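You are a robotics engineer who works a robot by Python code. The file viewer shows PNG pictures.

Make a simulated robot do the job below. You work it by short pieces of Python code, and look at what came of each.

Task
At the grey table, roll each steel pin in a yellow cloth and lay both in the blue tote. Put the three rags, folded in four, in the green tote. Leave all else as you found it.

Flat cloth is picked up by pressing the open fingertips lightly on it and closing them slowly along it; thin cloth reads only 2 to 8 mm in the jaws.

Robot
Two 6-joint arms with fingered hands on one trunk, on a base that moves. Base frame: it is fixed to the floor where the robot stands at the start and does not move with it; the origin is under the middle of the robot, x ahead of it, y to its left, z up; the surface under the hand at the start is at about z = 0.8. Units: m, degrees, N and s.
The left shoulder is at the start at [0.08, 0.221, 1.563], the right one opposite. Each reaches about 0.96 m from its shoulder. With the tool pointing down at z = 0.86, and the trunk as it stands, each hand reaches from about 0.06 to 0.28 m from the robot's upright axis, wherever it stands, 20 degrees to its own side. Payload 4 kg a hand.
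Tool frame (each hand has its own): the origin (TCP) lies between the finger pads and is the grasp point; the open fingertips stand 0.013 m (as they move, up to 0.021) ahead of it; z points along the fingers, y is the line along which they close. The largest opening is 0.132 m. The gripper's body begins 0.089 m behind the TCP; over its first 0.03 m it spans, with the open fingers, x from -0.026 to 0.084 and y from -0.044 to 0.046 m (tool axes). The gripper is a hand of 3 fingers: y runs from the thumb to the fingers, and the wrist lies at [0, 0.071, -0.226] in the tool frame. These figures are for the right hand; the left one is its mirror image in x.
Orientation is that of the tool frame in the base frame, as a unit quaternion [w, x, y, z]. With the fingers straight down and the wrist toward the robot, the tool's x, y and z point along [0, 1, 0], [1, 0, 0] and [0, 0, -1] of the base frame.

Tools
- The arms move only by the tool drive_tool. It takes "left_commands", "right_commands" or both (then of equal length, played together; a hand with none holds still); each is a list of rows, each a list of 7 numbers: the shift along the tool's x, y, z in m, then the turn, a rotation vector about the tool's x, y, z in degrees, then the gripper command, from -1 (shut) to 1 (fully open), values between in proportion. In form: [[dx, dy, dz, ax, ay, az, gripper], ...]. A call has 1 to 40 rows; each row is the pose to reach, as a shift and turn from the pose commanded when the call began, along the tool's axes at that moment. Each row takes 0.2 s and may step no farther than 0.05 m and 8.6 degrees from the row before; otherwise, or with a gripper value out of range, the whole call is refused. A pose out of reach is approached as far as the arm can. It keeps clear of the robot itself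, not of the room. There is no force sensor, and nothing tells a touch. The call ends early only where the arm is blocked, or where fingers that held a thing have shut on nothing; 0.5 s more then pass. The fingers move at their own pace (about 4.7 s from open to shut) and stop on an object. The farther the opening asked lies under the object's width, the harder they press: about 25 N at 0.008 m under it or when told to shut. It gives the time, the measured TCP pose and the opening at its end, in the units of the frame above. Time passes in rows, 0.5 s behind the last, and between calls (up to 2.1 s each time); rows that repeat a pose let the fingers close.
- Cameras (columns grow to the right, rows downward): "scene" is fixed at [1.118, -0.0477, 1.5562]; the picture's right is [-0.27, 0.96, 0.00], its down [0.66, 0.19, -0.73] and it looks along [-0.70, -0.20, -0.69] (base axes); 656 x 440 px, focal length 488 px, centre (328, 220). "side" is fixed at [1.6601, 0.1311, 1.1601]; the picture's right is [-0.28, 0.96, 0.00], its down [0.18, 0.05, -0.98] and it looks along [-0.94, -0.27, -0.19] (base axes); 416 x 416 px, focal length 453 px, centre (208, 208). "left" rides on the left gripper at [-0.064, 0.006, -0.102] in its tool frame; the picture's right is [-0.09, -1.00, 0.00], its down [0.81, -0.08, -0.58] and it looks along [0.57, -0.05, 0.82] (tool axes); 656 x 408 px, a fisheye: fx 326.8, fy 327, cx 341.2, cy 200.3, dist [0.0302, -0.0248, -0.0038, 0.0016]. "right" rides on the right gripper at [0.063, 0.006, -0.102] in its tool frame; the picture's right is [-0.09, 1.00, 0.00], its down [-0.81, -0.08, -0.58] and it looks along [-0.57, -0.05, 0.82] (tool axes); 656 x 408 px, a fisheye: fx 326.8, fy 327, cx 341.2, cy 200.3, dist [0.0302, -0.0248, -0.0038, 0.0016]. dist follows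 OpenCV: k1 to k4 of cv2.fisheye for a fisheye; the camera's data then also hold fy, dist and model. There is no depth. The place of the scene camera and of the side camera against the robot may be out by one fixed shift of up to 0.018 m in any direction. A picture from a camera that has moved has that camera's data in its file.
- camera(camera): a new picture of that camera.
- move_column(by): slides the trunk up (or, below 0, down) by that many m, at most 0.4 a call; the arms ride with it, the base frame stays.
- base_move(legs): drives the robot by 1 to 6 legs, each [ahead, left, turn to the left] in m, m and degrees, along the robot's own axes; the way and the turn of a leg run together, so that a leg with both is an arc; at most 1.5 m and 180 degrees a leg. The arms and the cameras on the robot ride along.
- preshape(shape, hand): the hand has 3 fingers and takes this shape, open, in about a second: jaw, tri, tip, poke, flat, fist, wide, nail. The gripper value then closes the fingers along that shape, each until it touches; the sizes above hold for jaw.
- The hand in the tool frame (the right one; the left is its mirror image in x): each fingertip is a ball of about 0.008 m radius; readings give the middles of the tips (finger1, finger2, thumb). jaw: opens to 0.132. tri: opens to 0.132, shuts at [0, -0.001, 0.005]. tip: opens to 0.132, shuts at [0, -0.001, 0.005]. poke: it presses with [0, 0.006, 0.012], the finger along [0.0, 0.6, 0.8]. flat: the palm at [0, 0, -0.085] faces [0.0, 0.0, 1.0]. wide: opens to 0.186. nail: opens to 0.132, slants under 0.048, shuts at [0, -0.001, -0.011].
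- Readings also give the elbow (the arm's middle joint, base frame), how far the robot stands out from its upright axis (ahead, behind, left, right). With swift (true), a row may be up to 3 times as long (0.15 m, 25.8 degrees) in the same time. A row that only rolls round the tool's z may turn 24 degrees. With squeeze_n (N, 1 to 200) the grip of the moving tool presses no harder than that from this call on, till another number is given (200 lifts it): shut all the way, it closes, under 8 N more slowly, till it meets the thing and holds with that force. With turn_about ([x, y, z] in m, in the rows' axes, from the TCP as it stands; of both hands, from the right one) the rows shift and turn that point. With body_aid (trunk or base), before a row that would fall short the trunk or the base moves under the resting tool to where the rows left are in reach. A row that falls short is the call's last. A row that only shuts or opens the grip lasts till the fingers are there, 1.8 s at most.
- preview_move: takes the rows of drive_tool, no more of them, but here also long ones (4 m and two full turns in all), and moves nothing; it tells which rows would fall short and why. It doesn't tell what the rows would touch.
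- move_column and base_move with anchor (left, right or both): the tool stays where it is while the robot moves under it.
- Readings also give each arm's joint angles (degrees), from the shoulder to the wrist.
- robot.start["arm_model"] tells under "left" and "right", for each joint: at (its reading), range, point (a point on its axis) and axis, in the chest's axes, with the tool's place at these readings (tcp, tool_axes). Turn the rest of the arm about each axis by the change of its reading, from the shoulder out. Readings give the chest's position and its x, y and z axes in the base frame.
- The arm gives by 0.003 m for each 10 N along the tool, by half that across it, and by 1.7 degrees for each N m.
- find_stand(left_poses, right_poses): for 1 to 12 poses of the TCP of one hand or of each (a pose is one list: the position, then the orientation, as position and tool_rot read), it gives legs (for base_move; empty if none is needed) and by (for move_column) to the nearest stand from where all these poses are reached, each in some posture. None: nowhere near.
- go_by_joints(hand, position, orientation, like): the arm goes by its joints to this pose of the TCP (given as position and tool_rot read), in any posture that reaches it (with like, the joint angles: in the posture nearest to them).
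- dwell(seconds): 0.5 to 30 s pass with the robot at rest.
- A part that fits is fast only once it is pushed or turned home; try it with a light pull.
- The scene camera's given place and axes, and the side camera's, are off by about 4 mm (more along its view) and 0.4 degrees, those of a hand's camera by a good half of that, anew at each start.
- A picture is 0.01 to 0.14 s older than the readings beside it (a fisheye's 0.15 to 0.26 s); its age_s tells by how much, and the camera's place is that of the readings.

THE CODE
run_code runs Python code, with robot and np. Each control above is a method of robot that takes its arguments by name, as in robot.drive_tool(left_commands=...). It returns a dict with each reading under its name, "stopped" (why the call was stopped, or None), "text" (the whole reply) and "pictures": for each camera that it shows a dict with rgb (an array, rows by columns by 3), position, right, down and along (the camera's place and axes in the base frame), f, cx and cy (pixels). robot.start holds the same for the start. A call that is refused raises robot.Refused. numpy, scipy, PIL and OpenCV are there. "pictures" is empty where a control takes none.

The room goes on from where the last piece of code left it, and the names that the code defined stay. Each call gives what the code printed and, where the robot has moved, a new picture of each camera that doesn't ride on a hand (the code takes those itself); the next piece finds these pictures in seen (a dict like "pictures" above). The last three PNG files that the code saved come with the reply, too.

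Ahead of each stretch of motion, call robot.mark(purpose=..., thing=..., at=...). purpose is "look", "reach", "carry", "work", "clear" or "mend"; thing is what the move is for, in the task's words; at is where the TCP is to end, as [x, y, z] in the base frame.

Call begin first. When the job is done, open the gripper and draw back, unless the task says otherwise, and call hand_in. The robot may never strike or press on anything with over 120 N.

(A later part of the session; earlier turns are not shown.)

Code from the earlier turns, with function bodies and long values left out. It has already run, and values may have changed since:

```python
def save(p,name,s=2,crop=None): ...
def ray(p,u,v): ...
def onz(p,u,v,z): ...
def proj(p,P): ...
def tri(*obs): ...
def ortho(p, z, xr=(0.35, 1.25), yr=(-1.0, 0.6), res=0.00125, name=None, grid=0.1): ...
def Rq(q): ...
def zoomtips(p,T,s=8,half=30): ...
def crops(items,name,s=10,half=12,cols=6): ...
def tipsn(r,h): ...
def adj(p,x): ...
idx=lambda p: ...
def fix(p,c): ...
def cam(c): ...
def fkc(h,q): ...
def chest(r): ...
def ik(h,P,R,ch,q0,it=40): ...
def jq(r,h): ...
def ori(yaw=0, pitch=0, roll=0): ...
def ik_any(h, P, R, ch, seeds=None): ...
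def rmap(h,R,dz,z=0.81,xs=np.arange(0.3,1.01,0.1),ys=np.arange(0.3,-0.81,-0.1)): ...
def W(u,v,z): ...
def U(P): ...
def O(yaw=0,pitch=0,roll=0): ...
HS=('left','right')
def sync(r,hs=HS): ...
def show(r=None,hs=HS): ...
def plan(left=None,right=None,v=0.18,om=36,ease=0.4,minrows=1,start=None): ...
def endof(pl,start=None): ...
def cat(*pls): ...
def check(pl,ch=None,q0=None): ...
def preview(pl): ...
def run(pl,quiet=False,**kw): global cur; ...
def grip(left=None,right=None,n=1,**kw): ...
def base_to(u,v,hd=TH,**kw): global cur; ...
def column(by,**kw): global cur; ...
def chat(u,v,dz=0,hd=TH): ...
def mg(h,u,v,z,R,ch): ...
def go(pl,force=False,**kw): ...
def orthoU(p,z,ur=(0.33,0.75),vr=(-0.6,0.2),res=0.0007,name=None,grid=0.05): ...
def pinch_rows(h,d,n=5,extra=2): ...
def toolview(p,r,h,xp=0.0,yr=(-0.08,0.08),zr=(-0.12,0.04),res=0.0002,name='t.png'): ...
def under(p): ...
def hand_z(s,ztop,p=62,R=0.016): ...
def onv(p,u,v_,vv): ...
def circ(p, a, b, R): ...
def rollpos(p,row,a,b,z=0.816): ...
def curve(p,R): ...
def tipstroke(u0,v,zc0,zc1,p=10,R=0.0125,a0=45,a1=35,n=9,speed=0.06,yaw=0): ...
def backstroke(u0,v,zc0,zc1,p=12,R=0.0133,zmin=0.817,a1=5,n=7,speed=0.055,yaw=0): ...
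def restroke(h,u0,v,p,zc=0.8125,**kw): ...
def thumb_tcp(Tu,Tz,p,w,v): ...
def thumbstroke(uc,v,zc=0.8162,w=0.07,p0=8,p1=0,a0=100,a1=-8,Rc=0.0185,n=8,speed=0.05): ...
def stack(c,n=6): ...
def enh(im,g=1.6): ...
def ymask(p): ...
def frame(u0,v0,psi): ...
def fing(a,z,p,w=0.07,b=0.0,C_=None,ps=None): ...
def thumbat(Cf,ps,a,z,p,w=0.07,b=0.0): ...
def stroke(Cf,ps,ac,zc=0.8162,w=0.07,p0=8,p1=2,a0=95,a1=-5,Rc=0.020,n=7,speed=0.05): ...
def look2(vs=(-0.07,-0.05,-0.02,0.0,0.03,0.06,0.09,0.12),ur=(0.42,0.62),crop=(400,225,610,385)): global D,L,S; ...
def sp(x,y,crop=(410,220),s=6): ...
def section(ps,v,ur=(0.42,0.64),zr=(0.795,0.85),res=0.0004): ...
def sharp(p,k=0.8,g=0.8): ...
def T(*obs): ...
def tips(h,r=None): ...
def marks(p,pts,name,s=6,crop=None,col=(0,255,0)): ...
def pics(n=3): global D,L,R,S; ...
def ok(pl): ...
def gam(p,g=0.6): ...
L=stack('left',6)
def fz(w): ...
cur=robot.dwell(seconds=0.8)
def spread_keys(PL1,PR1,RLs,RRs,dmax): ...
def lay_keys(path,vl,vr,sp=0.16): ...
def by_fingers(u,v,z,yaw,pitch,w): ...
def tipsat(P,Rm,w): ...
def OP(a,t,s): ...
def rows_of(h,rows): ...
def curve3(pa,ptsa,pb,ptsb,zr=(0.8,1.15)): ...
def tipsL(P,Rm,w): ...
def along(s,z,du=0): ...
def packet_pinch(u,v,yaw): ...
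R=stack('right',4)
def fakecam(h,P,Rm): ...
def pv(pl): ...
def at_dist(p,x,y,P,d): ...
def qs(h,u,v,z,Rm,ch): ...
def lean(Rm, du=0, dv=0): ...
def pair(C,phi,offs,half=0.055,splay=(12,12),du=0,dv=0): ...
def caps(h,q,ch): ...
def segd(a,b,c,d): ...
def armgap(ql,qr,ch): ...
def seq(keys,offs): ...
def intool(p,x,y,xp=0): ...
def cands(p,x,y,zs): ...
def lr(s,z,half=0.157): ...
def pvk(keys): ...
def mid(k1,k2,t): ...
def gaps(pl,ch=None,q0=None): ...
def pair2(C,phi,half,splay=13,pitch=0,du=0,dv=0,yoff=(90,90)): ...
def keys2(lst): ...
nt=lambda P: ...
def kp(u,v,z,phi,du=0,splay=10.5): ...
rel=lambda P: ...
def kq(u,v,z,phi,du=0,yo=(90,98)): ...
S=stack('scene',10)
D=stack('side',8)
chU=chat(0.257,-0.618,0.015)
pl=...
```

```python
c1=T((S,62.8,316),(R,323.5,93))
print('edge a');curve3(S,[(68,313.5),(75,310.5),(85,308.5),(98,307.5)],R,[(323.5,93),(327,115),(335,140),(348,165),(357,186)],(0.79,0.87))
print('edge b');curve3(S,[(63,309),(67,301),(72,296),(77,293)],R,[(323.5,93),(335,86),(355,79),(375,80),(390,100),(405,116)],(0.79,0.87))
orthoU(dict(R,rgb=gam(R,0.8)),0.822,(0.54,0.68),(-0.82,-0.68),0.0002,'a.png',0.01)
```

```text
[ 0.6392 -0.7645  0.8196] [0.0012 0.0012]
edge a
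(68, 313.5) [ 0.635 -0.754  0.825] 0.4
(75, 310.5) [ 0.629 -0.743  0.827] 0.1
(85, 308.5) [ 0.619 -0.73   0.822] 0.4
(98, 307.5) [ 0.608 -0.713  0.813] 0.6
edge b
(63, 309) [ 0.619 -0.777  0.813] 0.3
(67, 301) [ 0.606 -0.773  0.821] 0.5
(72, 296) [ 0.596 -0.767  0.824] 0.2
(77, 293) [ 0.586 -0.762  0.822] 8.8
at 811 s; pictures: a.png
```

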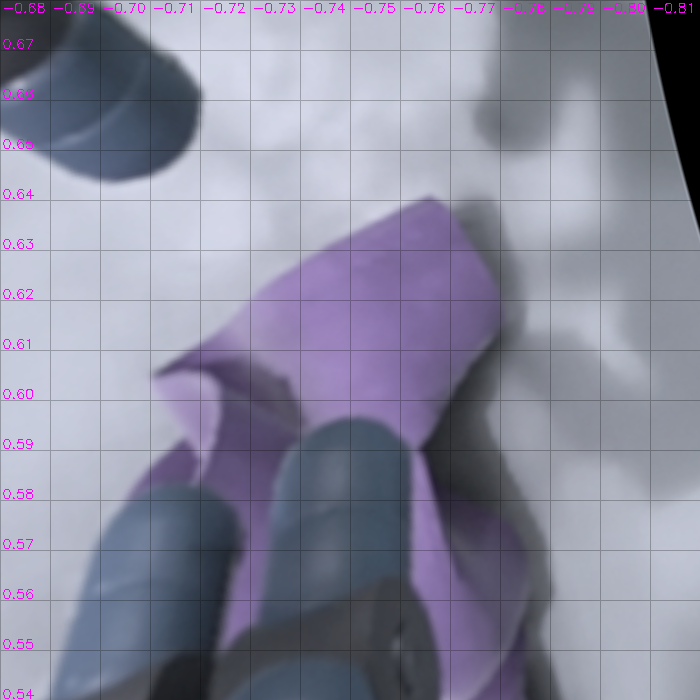

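```python
yw=-184;y_=W(np.cos(np.radians(yw)),np.sin(np.radians(yw)),0)
P0=W(0.632,-0.762,0.819)
pl=plan(right=[(P0+[0,0,0.028],O(yw+4,9),0.026,0.09),(P0,O(yw,10),0.026,0.06)])
P1=P0+0.012*y_+[0,0,0.001]
for i in range(6):
    t=min(1,(i+1)/4.5);pl['right'].append((P0+(P1-P0)*t,O(yw,10+2*t),0.0))
go(pl,squeeze_n=20)
pics(2);save(gam(R,0.7),'b.png',2)
robot.mark(purpose='work',thing='purple rag, lifted by a corner',at=list(map(float,W(0.755,-0.39,1.28))))
go(plan(right=[(W(0.612,-0.755,0.875),O(yw+6,4),0.0,0.08)]))
pics(3);save(gam(R,0.7),'a.png',2)
```

```text
right 14 rows margins [45, 49, 53, 46, 43, 42, 41, 41, 40, 40, 40, 40, 40, 40] q end [ 42.  -1.  72.  22. -51. 132.] maxdq 7
NOTE ["right joints allow a turn about the tool's z of: [20.0, -180.0]"]
t 815.0 stopped None base [0.3048, -0.2711, 8.8] chest z 1.5771
  right uvz [ 0.6203 -0.7611  0.8207] err mm [0.2 0.1 0.7] deg [-0.1  0.   0. ] w 0.0 tips [[0.0121, 0.0026, 0.0048], [-0.0123, 0.0022, 0.0044], [-0.0005, 0.0002, 0.0027]] q [41.3, -1.3, 0.0, 72.8, 21.5, -50.3, 132.2]
right 6 rows margins [40, 42, 45, 48, 50, 51] q end [ 46.  -9.  89.  31. -58. 121.] maxdq 4
NOTE ["right joints allow a turn about the tool's z of: [30.0, -110.0]"]
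t 817.7 stopped None base [0.3048, -0.2711, 8.8] chest z 1.5771
  right uvz [ 0.6128 -0.7547  0.8744] err mm [ 0.8  0.3 -0.6] deg [-0. -0.  0.] w 0.0 tips [[0.0121, 0.0026, 0.0048], [-0.0119, 0.0035, 0.0046], [-0.0003, -0.0045, 0.003]] q [45.8, -8.7, 0.0, 88.9, 30.7, -58.0, 121.0]
at 818 s; pictures: scene, side, b.png, a.png
```

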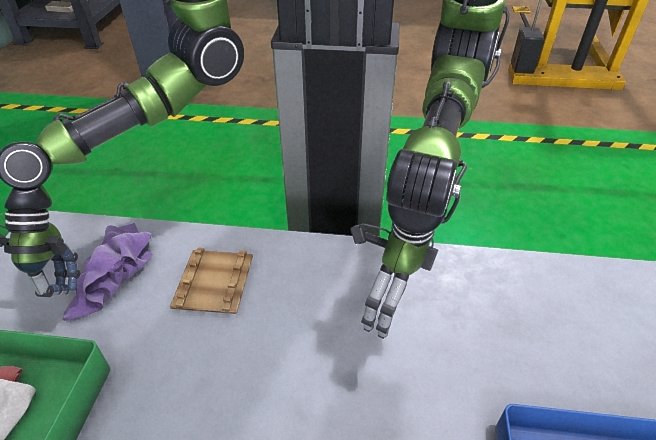

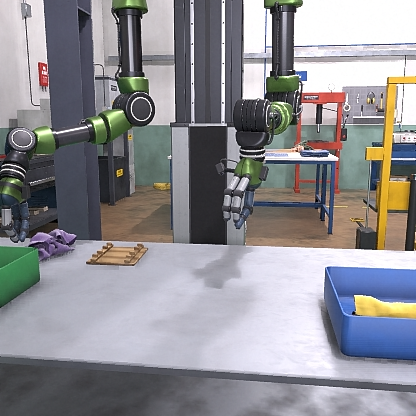

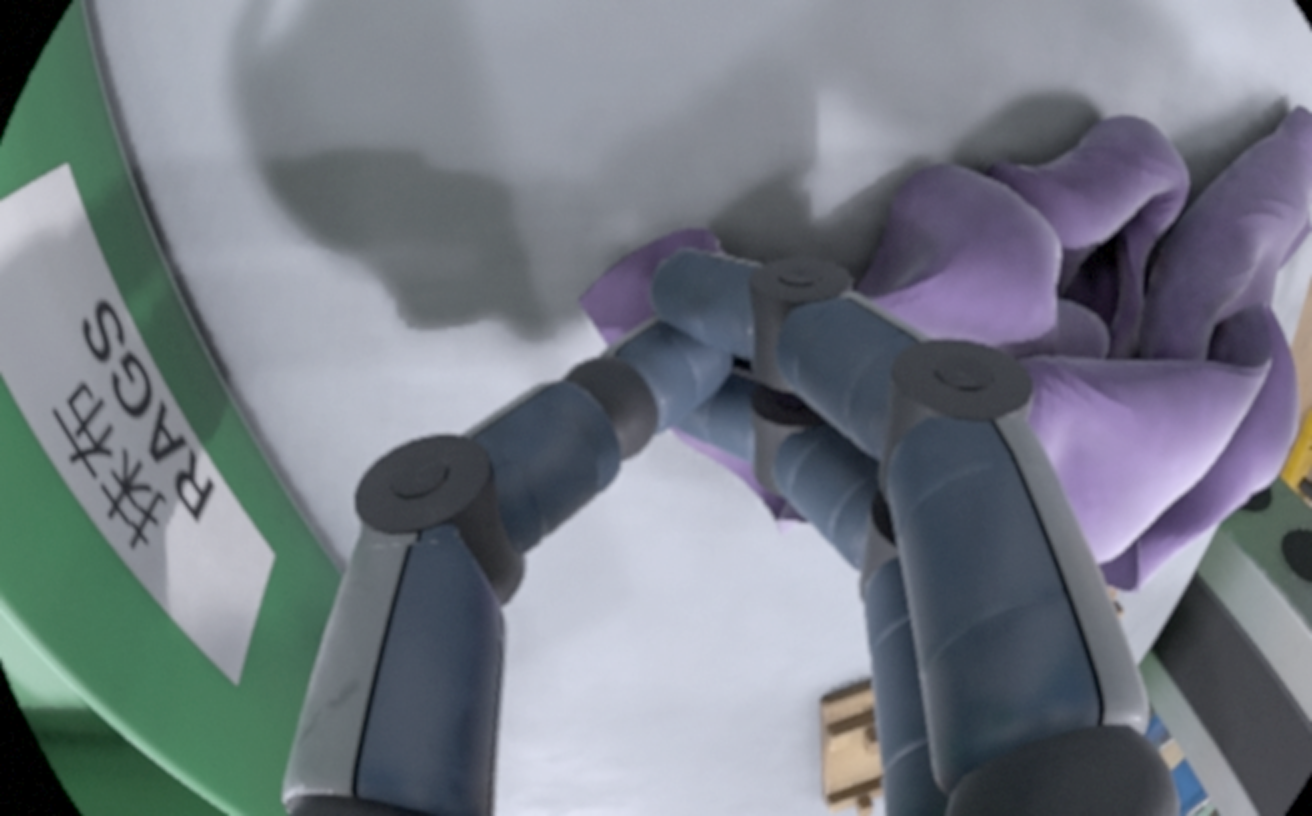

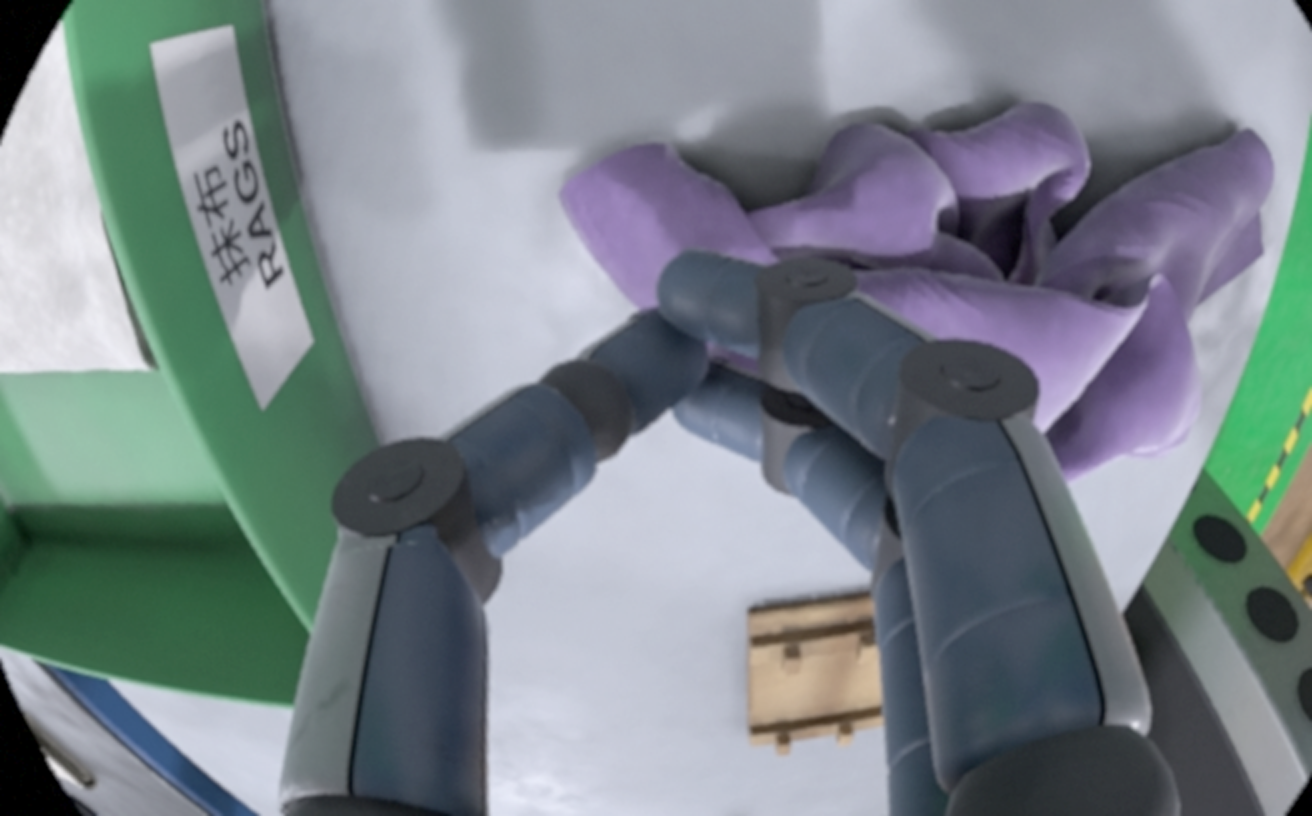

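```python
S=stack('scene',6);save(gam(S,0.8),'b.png',12,(55,275,125,330))
orthoU(dict(R,rgb=gam(R,0.8)),0.810,(0.54,0.68),(-0.82,-0.68),0.0002,'a.png',0.01)
for z in (0.802,0.81,0.82): P=onz(R,280,96,z);print(U(P).round(4),proj(S,P).round(1))
```

```text
[ 0.6406 -0.7686  0.802 ] [ 63.4 322.5]
[ 0.6395 -0.7708  0.81  ] [ 60.9 319.4]
[ 0.6381 -0.7736  0.82  ] [ 57.8 315.4]
at 818 s; pictures: b.png, a.png
```

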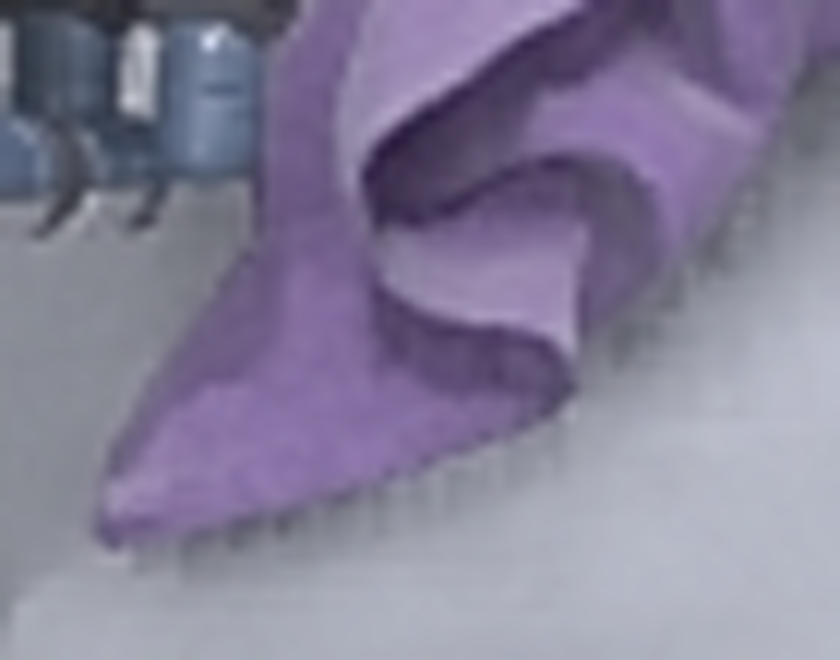

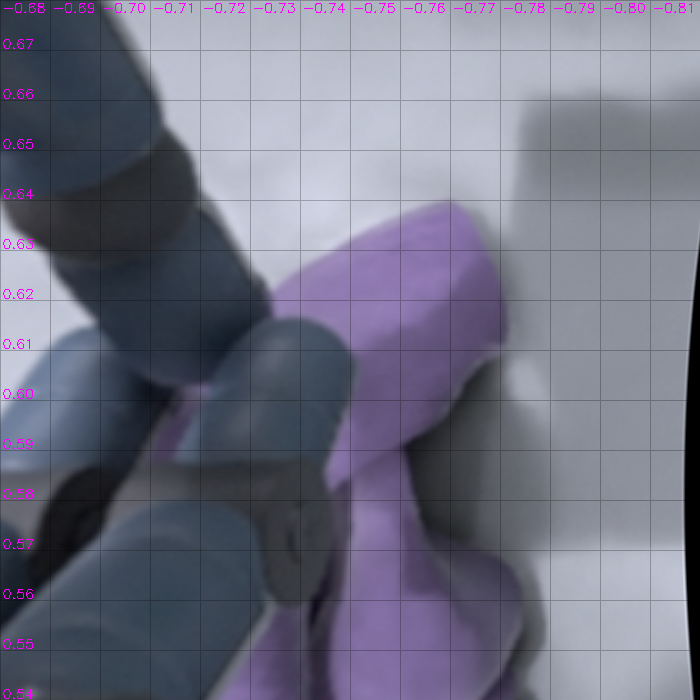

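```python
yw=-198;y_=W(np.cos(np.radians(yw)),np.sin(np.radians(yw)),0)
P0=W(0.6165,-0.7595,0.8122)
robot.mark(purpose='mend',thing='purple rag, corner (first pinch missed)',at=list(map(float,P0)))
pl=plan(right=[(P0+[0,0,0.03],O(yw+3,2),0.026,0.05),(P0,O(yw,2),0.026,0.05)])
for i in range(6):
    pl['right'].append((P0+0.001*y_*min(1,(i+1)/4),O(yw,2+2*min(1,(i+1)/4)),0.0))
go(pl,squeeze_n=20)
pics(2);save(gam(R,0.7),'b.png',2)
robot.mark(purpose='work',thing='purple rag, lifted by a corner',at=list(map(float,W(0.755,-0.39,1.28))))
go(plan(right=[(W(0.608,-0.755,0.865),O(yw+8,2),0.0,0.08)]))
pics(3);save(gam(R,0.7),'a.png',2)
```

```text
right 15 rows margins [50, 47, 43, 38, 35, 35, 34, 34, 34, 33, 33, 32, 31, 31, 31] q end [ 43.  -6.  75.  24. -38. 140.] maxdq 5
NOTE ["right joints allow a turn about the tool's z of: [10.0, -330.0]"]
t 821.4 stopped None base [0.3048, -0.2711, 8.8] chest z 1.5771
  right uvz [ 0.6164 -0.7598  0.8161] err mm [ 0.9 -0.7  3.9] deg [-0.3 -0.1 -0.1] w 0.004 tips [[0.0114, 0.0128, 0.0052], [-0.0124, 0.0162, 0.003], [0.0001, -0.0024, 0.0024]] q [43.1, -6.0, 0.0, 75.7, 23.3, -38.3, 140.8]
right 6 rows margins [32, 34, 36, 38, 40, 40] q end [ 46. -10.  88.  28. -49. 131.] maxdq 4
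NOTE ["right joints allow a turn about the tool's z of: [20.0, -130.0]"]
t 823.0 stopped None base [0.3048, -0.2711, 8.8] chest z 1.5771
  right uvz [ 0.6087 -0.7548  0.8648] err mm [ 0.7  0.2 -0.2] deg [-0.1 -0.1  0.1] w 0.0036 tips [[0.0115, 0.0114, 0.0045], [-0.0124, 0.0162, 0.003], [0.0001, -0.0024, 0.0024]] q [45.7, -10.8, 0.0, 88.7, 28.3, -48.8, 131.3]
at 823 s; pictures: scene, side, b.png, a.png
```

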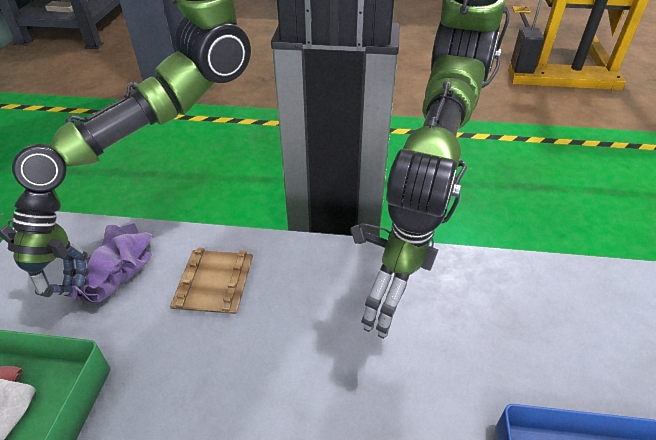

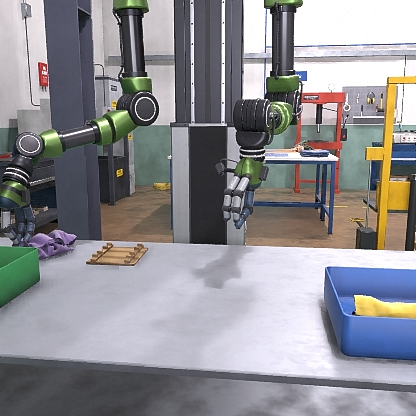

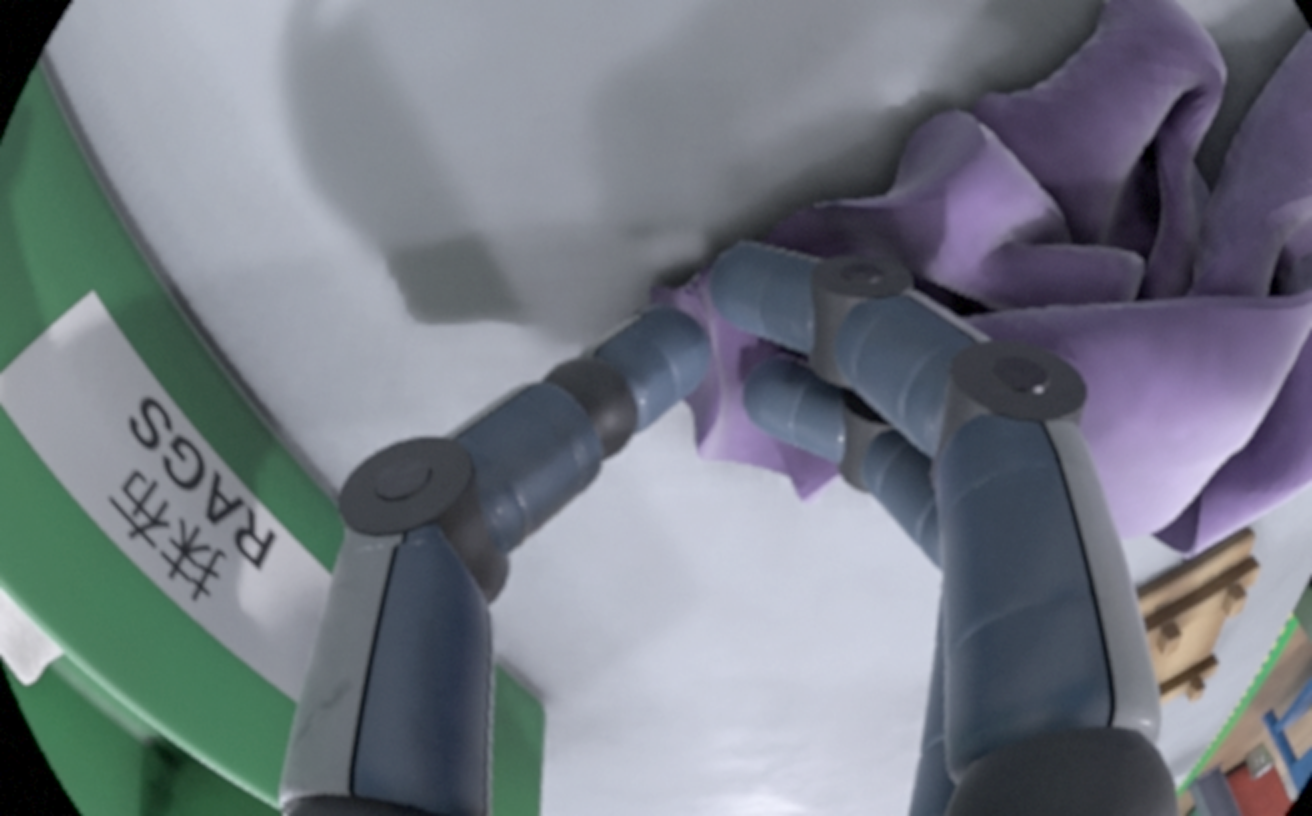

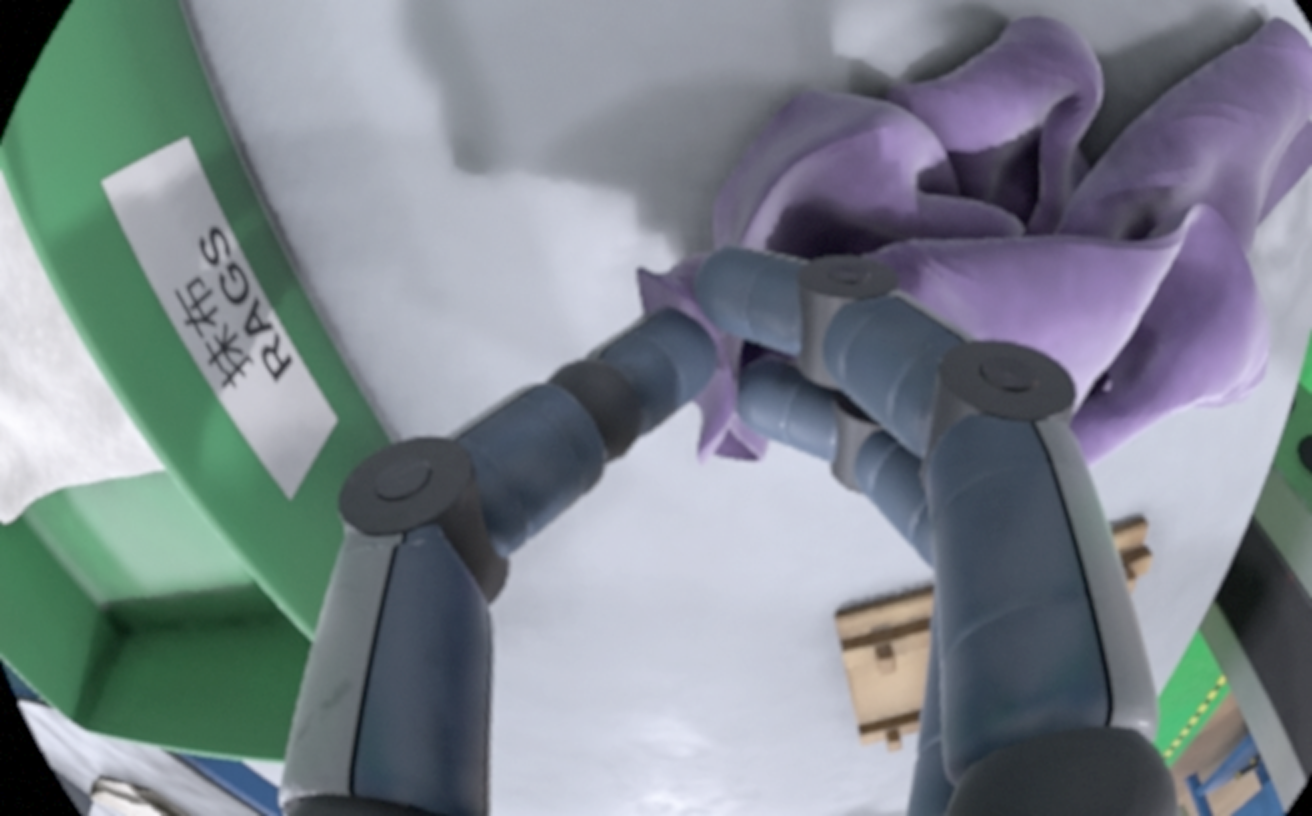

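```python
pl=plan(left=[(W(0.665,-0.195,0.955),O(8,26,-22),0.025),(W(0.65,-0.21,0.96),O(36,14,-42),0.025),(W(0.635,-0.23,0.965),O(64,0,-56),0.025)],
        right=[(W(0.605,-0.745,1.0),O(-176,0,0),0.0),(W(0.64,-0.72,1.17),O(-150,-8,10),0.0),(W(0.68,-0.68,1.30),O(-125,-6,24),0.0)],v=0.16,om=34,ease=0.5)
go(pl)
pics(3)
```

```text
left 18 rows margins [14, 13, 13, 12, 12, 12, 13, 14, 16, 17, 19, 22, 26, 31, 36, 37, 36, 36] q end [  2. -30. 102.  69. -68.  14.] maxdq 5
right 18 rows margins [41, 42, 43, 42, 37, 32, 27, 23, 19, 15, 13, 10, 7, 5, 3, 0, 0, -1] q end [  39.    7.  146.   55. -116.  121.] maxdq 6
NOTE ["left joints allow a turn about the tool's z of: [260.0, -80.0]", "right joints allow a turn about the tool's z of: [0.0, 0.0]"]
t 827.5 stopped None base [0.3048, -0.2711, 8.8] chest z 1.5771
  left uvz [ 0.6349 -0.2289  0.965 ] err mm [-0.1  1.1  0. ] deg [-0.   0.2 -0. ] w 0.0245 tips [[-0.0116, 0.0198, 0.0047], [0.0121, 0.0202, 0.0047], [0.0001, -0.0214, 0.004]] q [3.2, -29.7, 0.0, 101.9, 69.0, -69.2, 13.0]
  right uvz [ 0.6807 -0.6781  1.298 ] err mm [ 0.7  1.9 -2. ] deg [-0.1 -0.5 -0.4] w 0.0032 tips [[0.0121, 0.0099, 0.0047], [-0.0121, 0.014, 0.0029], [0.0, -0.0002, 0.0023]] q [38.3, 6.1, 0.0, 146.7, 53.6, -115.2, 120.1]
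at 829 s; pictures: scene, side
```

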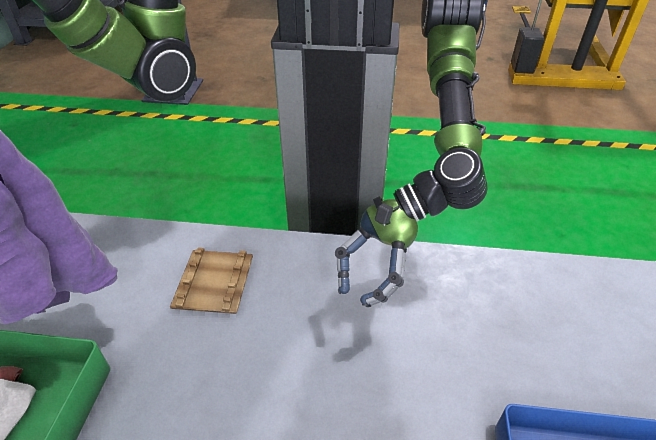

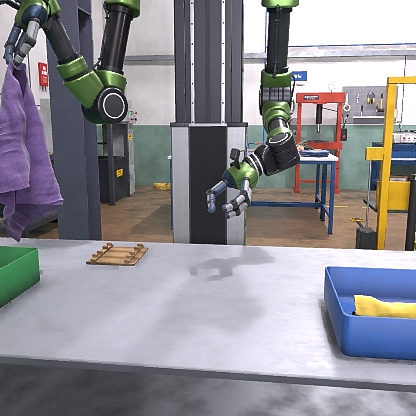

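```python
save(gam(D,0.8),'a.png',5,(0,40,100,260));save(gam(S,0.8),'b.png',5,(0,120,140,340))
Pt=np.array(cur['right_position'])
d=ray(D,17,241);P=D['position']+d*((W(0.68,0,0)-D['position'])@W(1,0,0))/(d@W(1,0,0));print(U(P))
pl=plan(right=[(W(0.735,-0.60,1.305),O(-116,-3,26),0.0),(W(0.768,-0.50,1.295),O(-108,0,24),0.0),(W(0.765,-0.39,1.265),O(-102,0,18),0.0)],v=0.15,om=30,ease=0.7)
check(pl);print(pv(pl))
```

```text
[ 0.68       -0.71347668  0.88156871]
right 15 rows margins [-1, 0, 0, 0, 0, 1, 1, 2, 2, 3, 4, 5, 6, 6, 6] q end [ -14.   14.  131.   30. -108.  129.] maxdq 5
ok
at 831 s; pictures: scene, side, a.png, b.png
```

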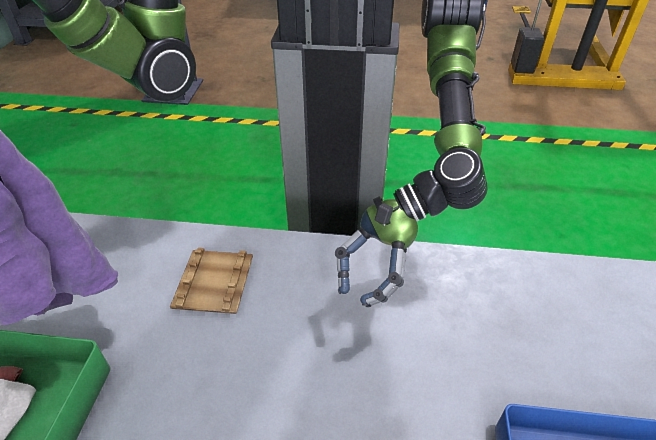

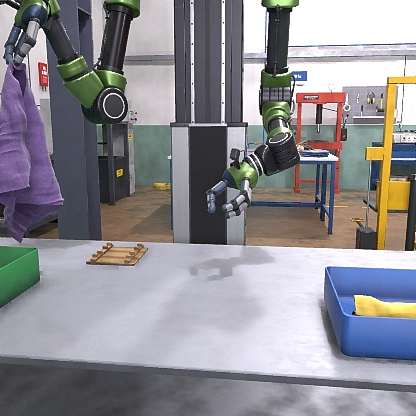

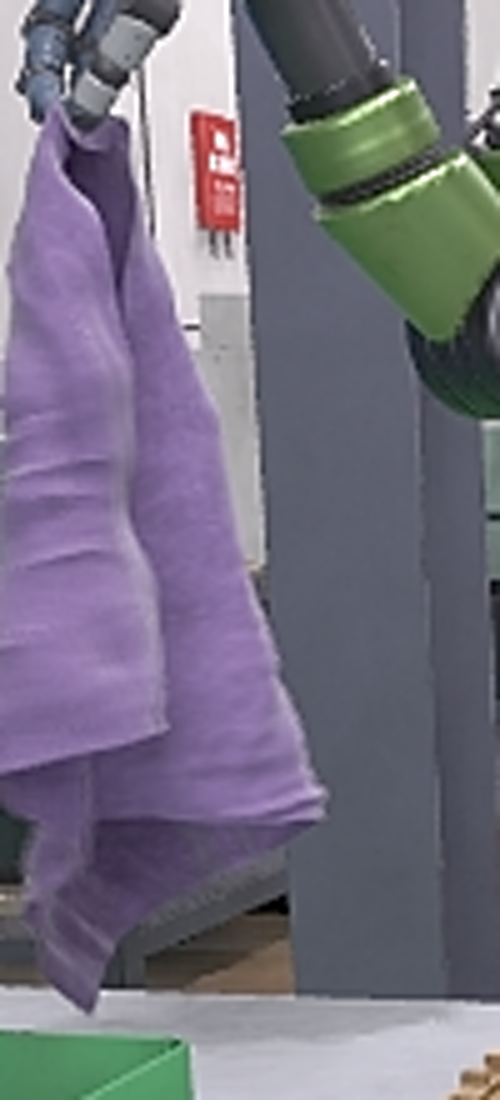

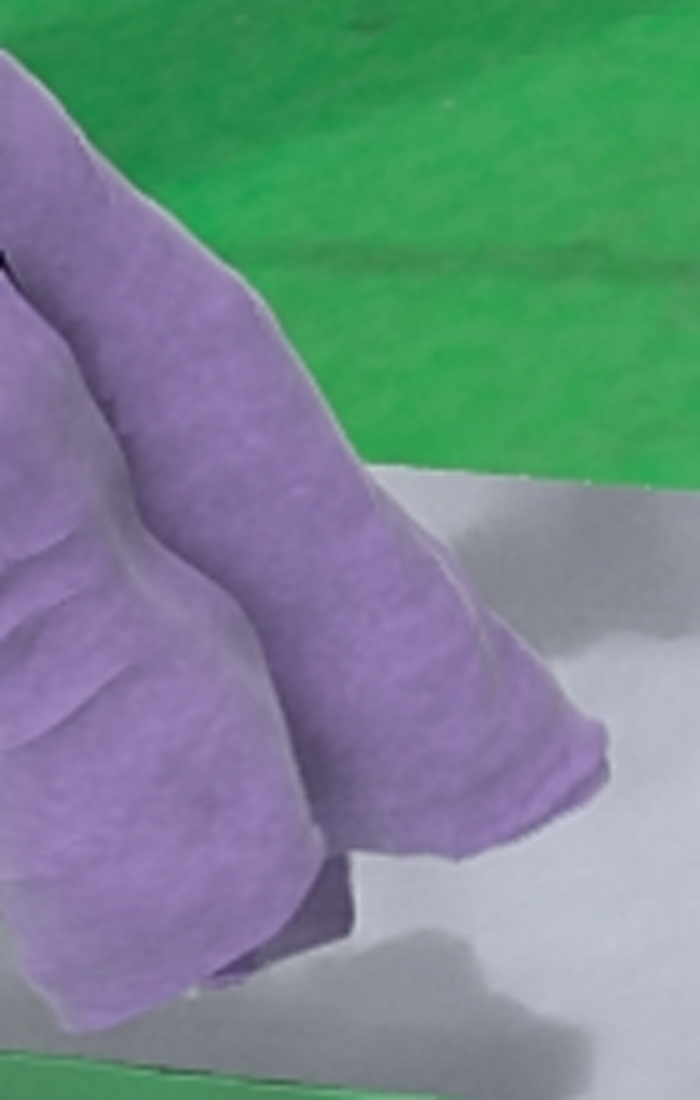

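```python
run(pl)
robot.dwell(seconds=1.0)
pics(2);save(gam(D,0.8),'a.png',5,(70,50,200,290));save(gam(S,0.8),'b.png',4,(100,170,300,440));save(gam(L,0.7),'c.png',2)
```

```text
NOTE ["right joints allow a turn about the tool's z of: [50.0, -10.0]"]
t 835.9 stopped None base [0.3048, -0.2711, 8.8] chest z 1.5771
  right uvz [ 0.7643 -0.3886  1.2642] err mm [-0.7  1.4 -0.8] deg [-0.  -0.3 -0. ] w 0.0029 tips [[0.0121, 0.0099, 0.0047], [-0.0121, 0.014, 0.0029], [0.0, -0.0002, 0.0023]] q [-14.6, 13.3, 0.0, 131.5, 29.2, -107.6, 128.6]
at 838 s; pictures: scene, side, a.png, b.png, c.png
```

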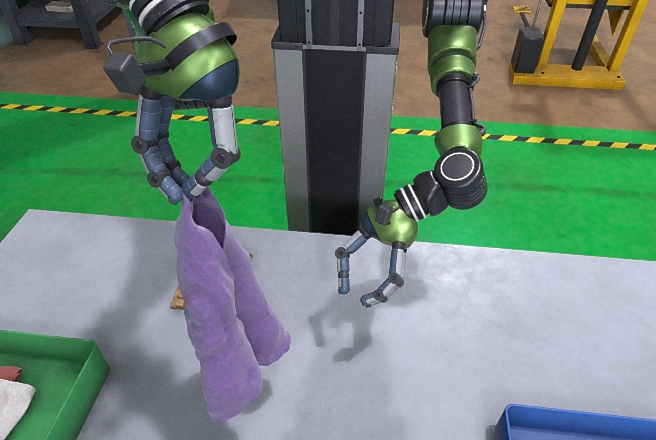

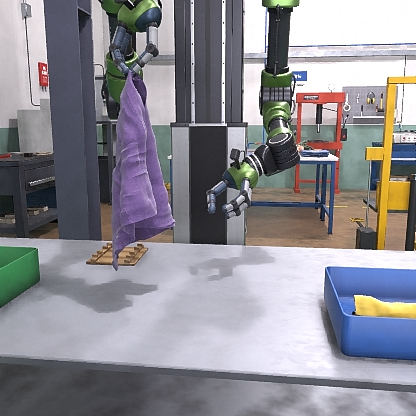

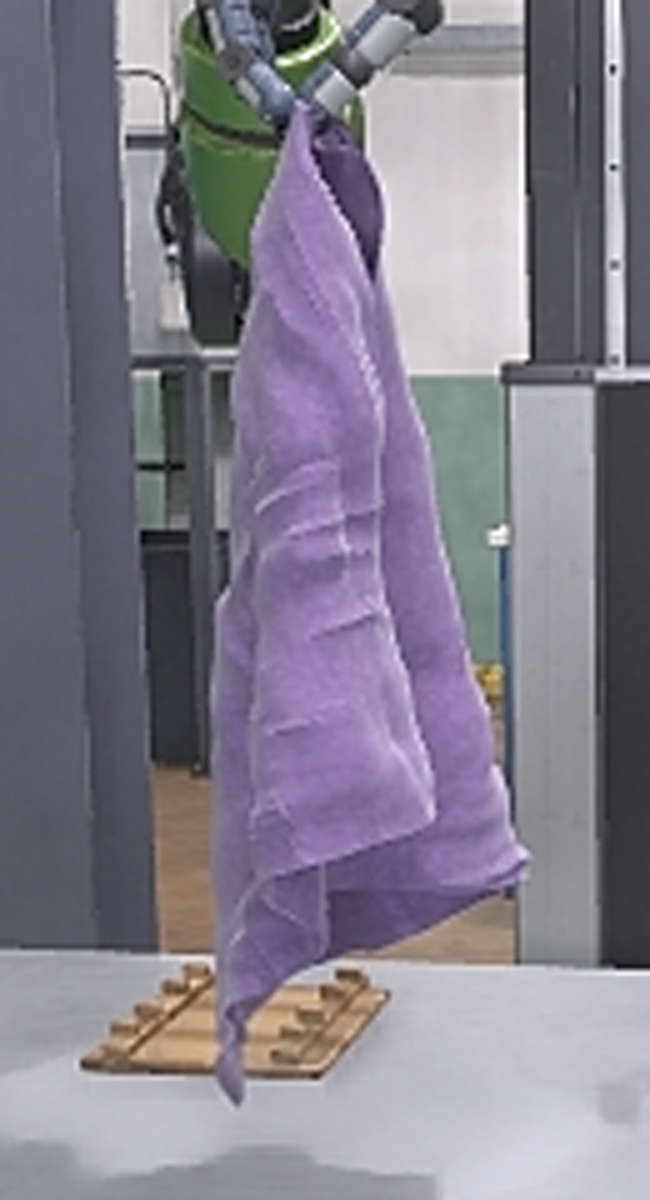

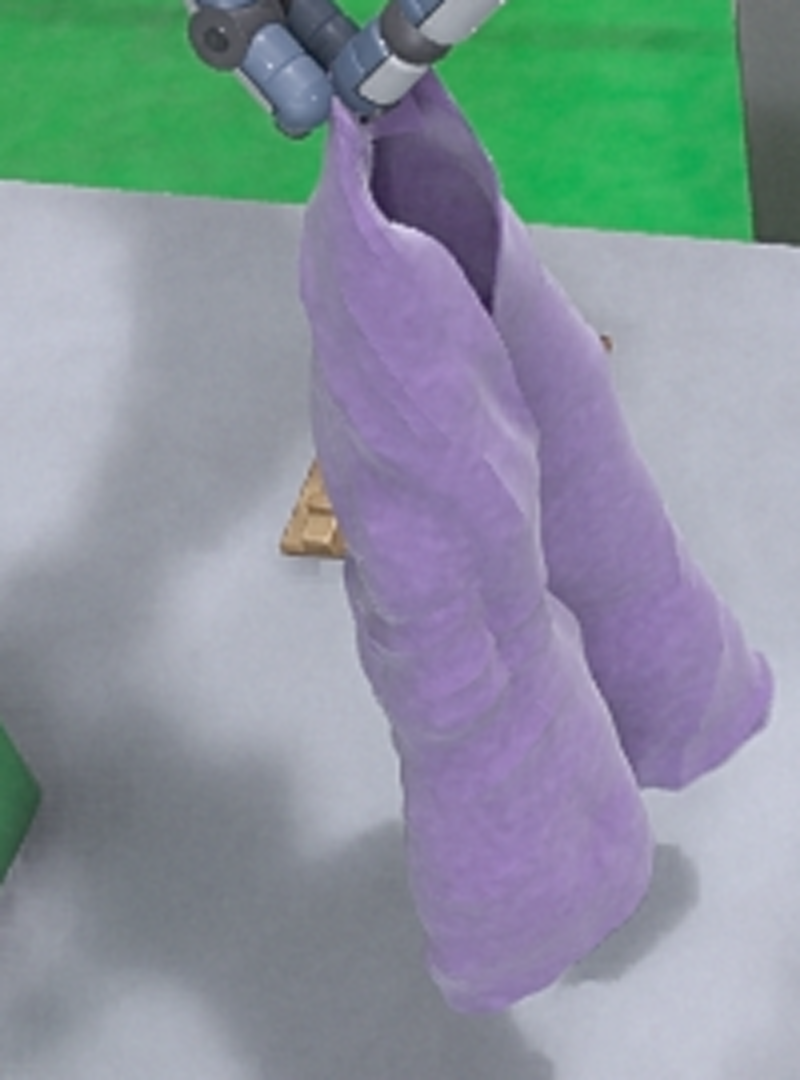

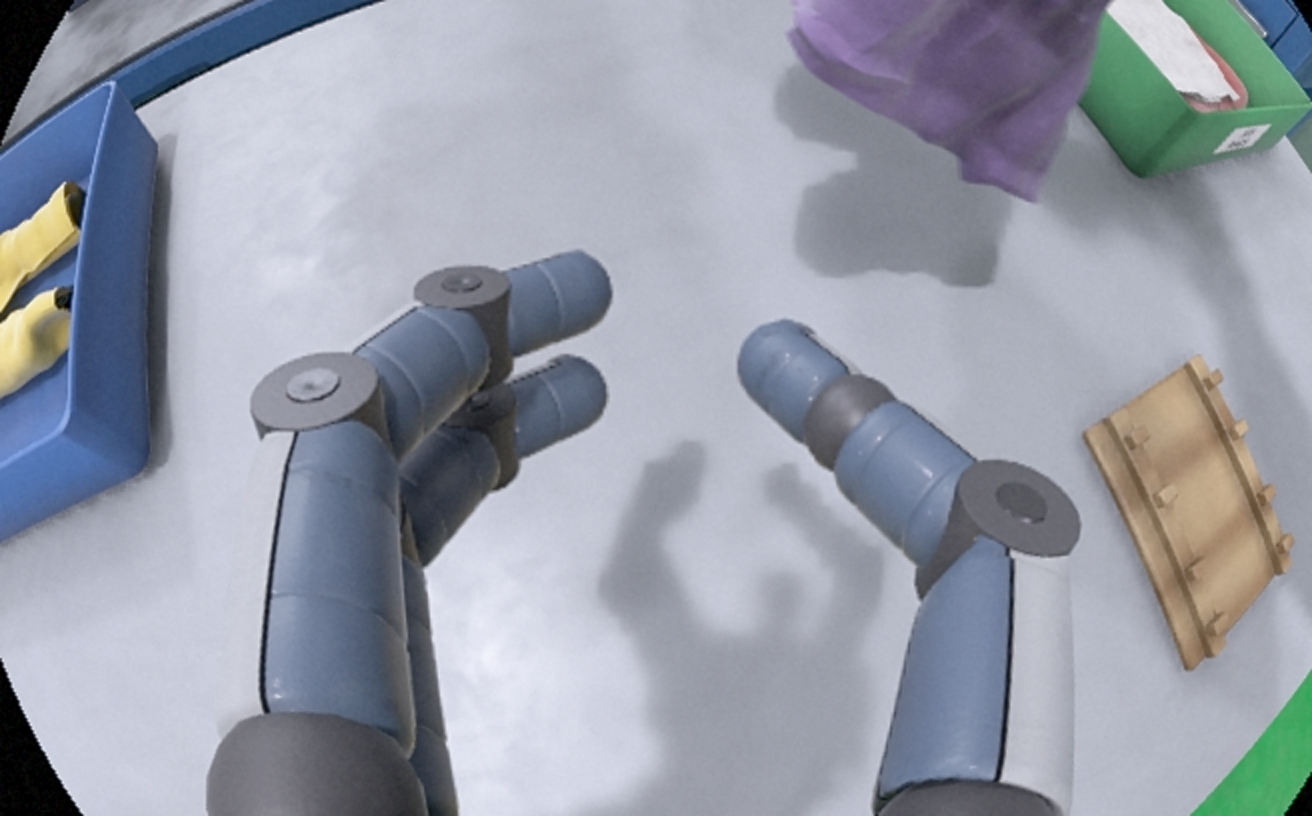

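```python
ch=chest(cur);q0=jq(cur,'right')
for P in ((0.765,-0.39,1.265),(0.79,-0.39,1.25)):
    for o_ in ((-102,-20,18),(-102,-35,18),(-102,-50,18),(-102,-35,35),(-102,-50,35),(-80,-35,35),(-80,-50,45),(-60,-35,45),(-130,-45,15)):
        q,e,m=ik('right',W(*P),O(*o_),ch,q0,it=80);print(P,o_,int(m),round(e,4),q.round())
pics(3);save(gam(D,0.7),'a.png',10,(100,180,190,280));save(gam(L,0.6),'c.png',5,(380,0,580,120))
```

```text
(0.765, -0.39, 1.265) (-102, -20, 18) 14 0.0 [ -3.   6. 133.  50. -93. 127.]
(0.765, -0.39, 1.265) (-102, -35, 18) 16 0.0001 [  4.   0. 131.  65. -83. 120.]
(0.765, -0.39, 1.265) (-102, -50, 18) 21 0.0 [  9.  -4. 126.  82. -75. 111.]
(0.765, -0.39, 1.265) (-102, -35, 35) 10 0.0 [ -1. -10. 137.  57. -65. 109.]
(0.765, -0.39, 1.265) (-102, -50, 35) 15 0.0001 [  3. -15. 132.  77. -57.  98.]
(0.765, -0.39, 1.265) (-80, -35, 35) 20 0.0 [  8.  -0. 127.  78. -88.  99.]
(0.765, -0.39, 1.265) (-80, -50, 45) 22 0.0 [ 10.  -9. 124.  92. -74.  87.]
(0.765, -0.39, 1.265) (-60, -35, 45) 16 0.0 [ 11.   4. 118.  90. -99.  86.]
(0.765, -0.39, 1.265) (-130, -45, 15) 8 0.0 [ -5. -13. 138.  46. -50. 133.]
(0.79, -0.39, 1.25) (-102, -20, 18) 19 0.0 [ -3.   8. 127.  50. -91. 124.]
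(0.79, -0.39, 1.25) (-102, -35, 18) 21 0.0002 [  4.   3. 125.  66. -81. 117.]
(0.79, -0.39, 1.25) (-102, -50, 18) 26 0.0 [  8.  -2. 120.  83. -74. 108.]
(0.79, -0.39, 1.25) (-102, -35, 35) 15 0.0 [ -1.  -8. 131.  58. -63. 106.]
(0.79, -0.39, 1.25) (-102, -50, 35) 20 0.0002 [  3. -11. 127.  79. -56.  95.]
(0.79, -0.39, 1.25) (-80, -35, 35) 25 0.0 [  7.   2. 121.  78. -87.  96.]
(0.79, -0.39, 1.25) (-80, -50, 45) 28 0.0 [  9.  -6. 119.  92. -74.  84.]
(0.79, -0.39, 1.25) (-60, -35, 45) 16 0.0 [ 10.   6. 113.  90. -98.  83.]
(0.79, -0.39, 1.25) (-130, -45, 15) 14 0.0 [ -4. -10. 133.  48. -49. 131.]
at 838 s; pictures: a.png, c.png
```

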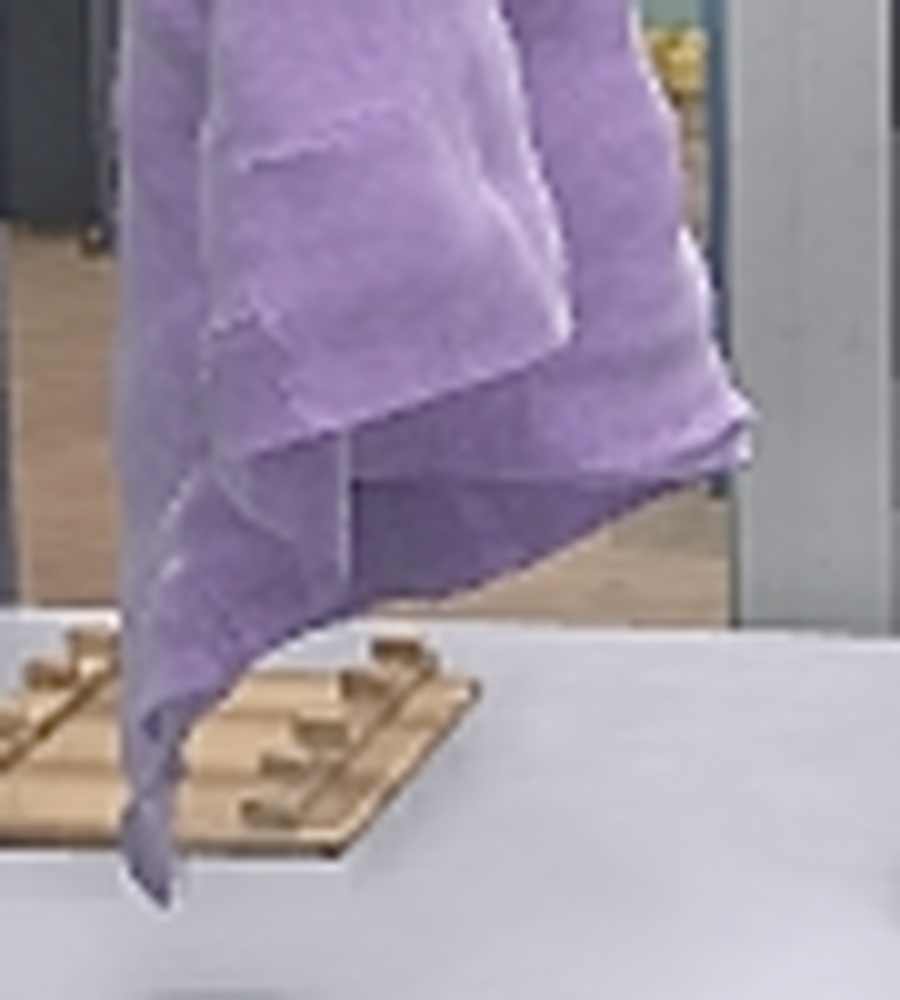

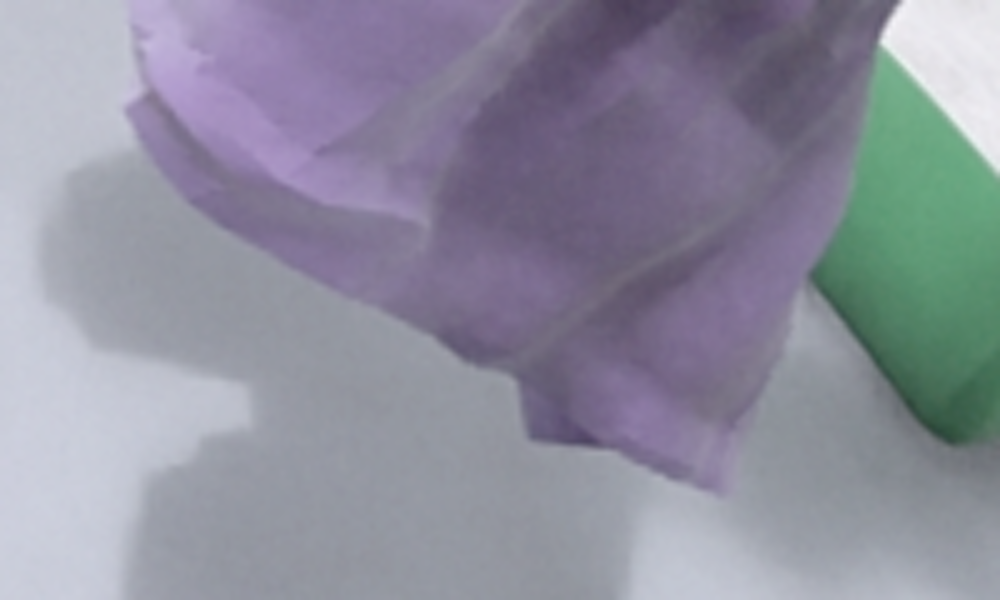

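```python
Pt=np.array(cur['right_position'])
save(gam(S,0.6),'b.png',8,(185,300,305,430))
def rp(P): print(U(P).round(3),'d',round(float(np.linalg.norm(P-Pt)),3))
Sc=[(207,410),(212,420),(225,420),(240,413),(254,403),(262,390),(262,378),(256,362),(245,325)]
for P in curve3(D,[(122,225.5),(130,223.5),(140,220),(150,216),(156.5,213.5),(156,204),(151,190)],S,Sc,(0.88,1.05)): rp(P)
Sc=[(258,366),(270,366),(282,358),(291,348),(291,334)]
for P in curve3(D,[(136,228),(150,228),(165,227.5),(174,226),(175,221)],S,Sc,(0.88,1.05)): rp(P)
P,res=tri((D,116.5,270.5),(L,486,87));rp(P);print(res)
```

```text
(122, 225.5) [ 0.853 -0.394  0.97 ] 0.6
(130, 223.5) [ 0.859 -0.376  0.976] 1.2
(140, 220) [ 0.849 -0.36   0.981] 1.3
(150, 216) [ 0.75  -0.366  0.968] 0.4
(156.5, 213.5) [ 0.804 -0.339  0.985] 0.1
(156, 204) [ 0.834 -0.332  1.01 ] 0.1
(151, 190) [ 0.778 -0.356  1.028] 0.2
[ 0.853 -0.394  0.97 ] d 0.307
[ 0.859 -0.376  0.976] d 0.304
[ 0.849 -0.36   0.981] d 0.297
[ 0.75  -0.366  0.968] d 0.297
[ 0.804 -0.339  0.985] d 0.286
[ 0.834 -0.332  1.01 ] d 0.27
[ 0.778 -0.356  1.028] d 0.239
(136, 228) [ 0.767 -0.392  0.945] 25.1
(150, 228) [ 0.767 -0.362  0.946] 4.3
(165, 227.5) [ 0.754 -0.333  0.945] 0.4
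(174, 226) [ 0.734 -0.318  0.944] 0.2
(175, 221) [ 0.738 -0.315  0.956] 0.2
[ 0.767 -0.392  0.945] d 0.319
[ 0.767 -0.362  0.946] d 0.319
[ 0.754 -0.333  0.945] d 0.324
[ 0.734 -0.318  0.944] d 0.329
[ 0.738 -0.315  0.956] d 0.318
[ 0.73  -0.451  0.837] d 0.433
[0.0002 0.0002]
at 838 s; pictures: b.png
```

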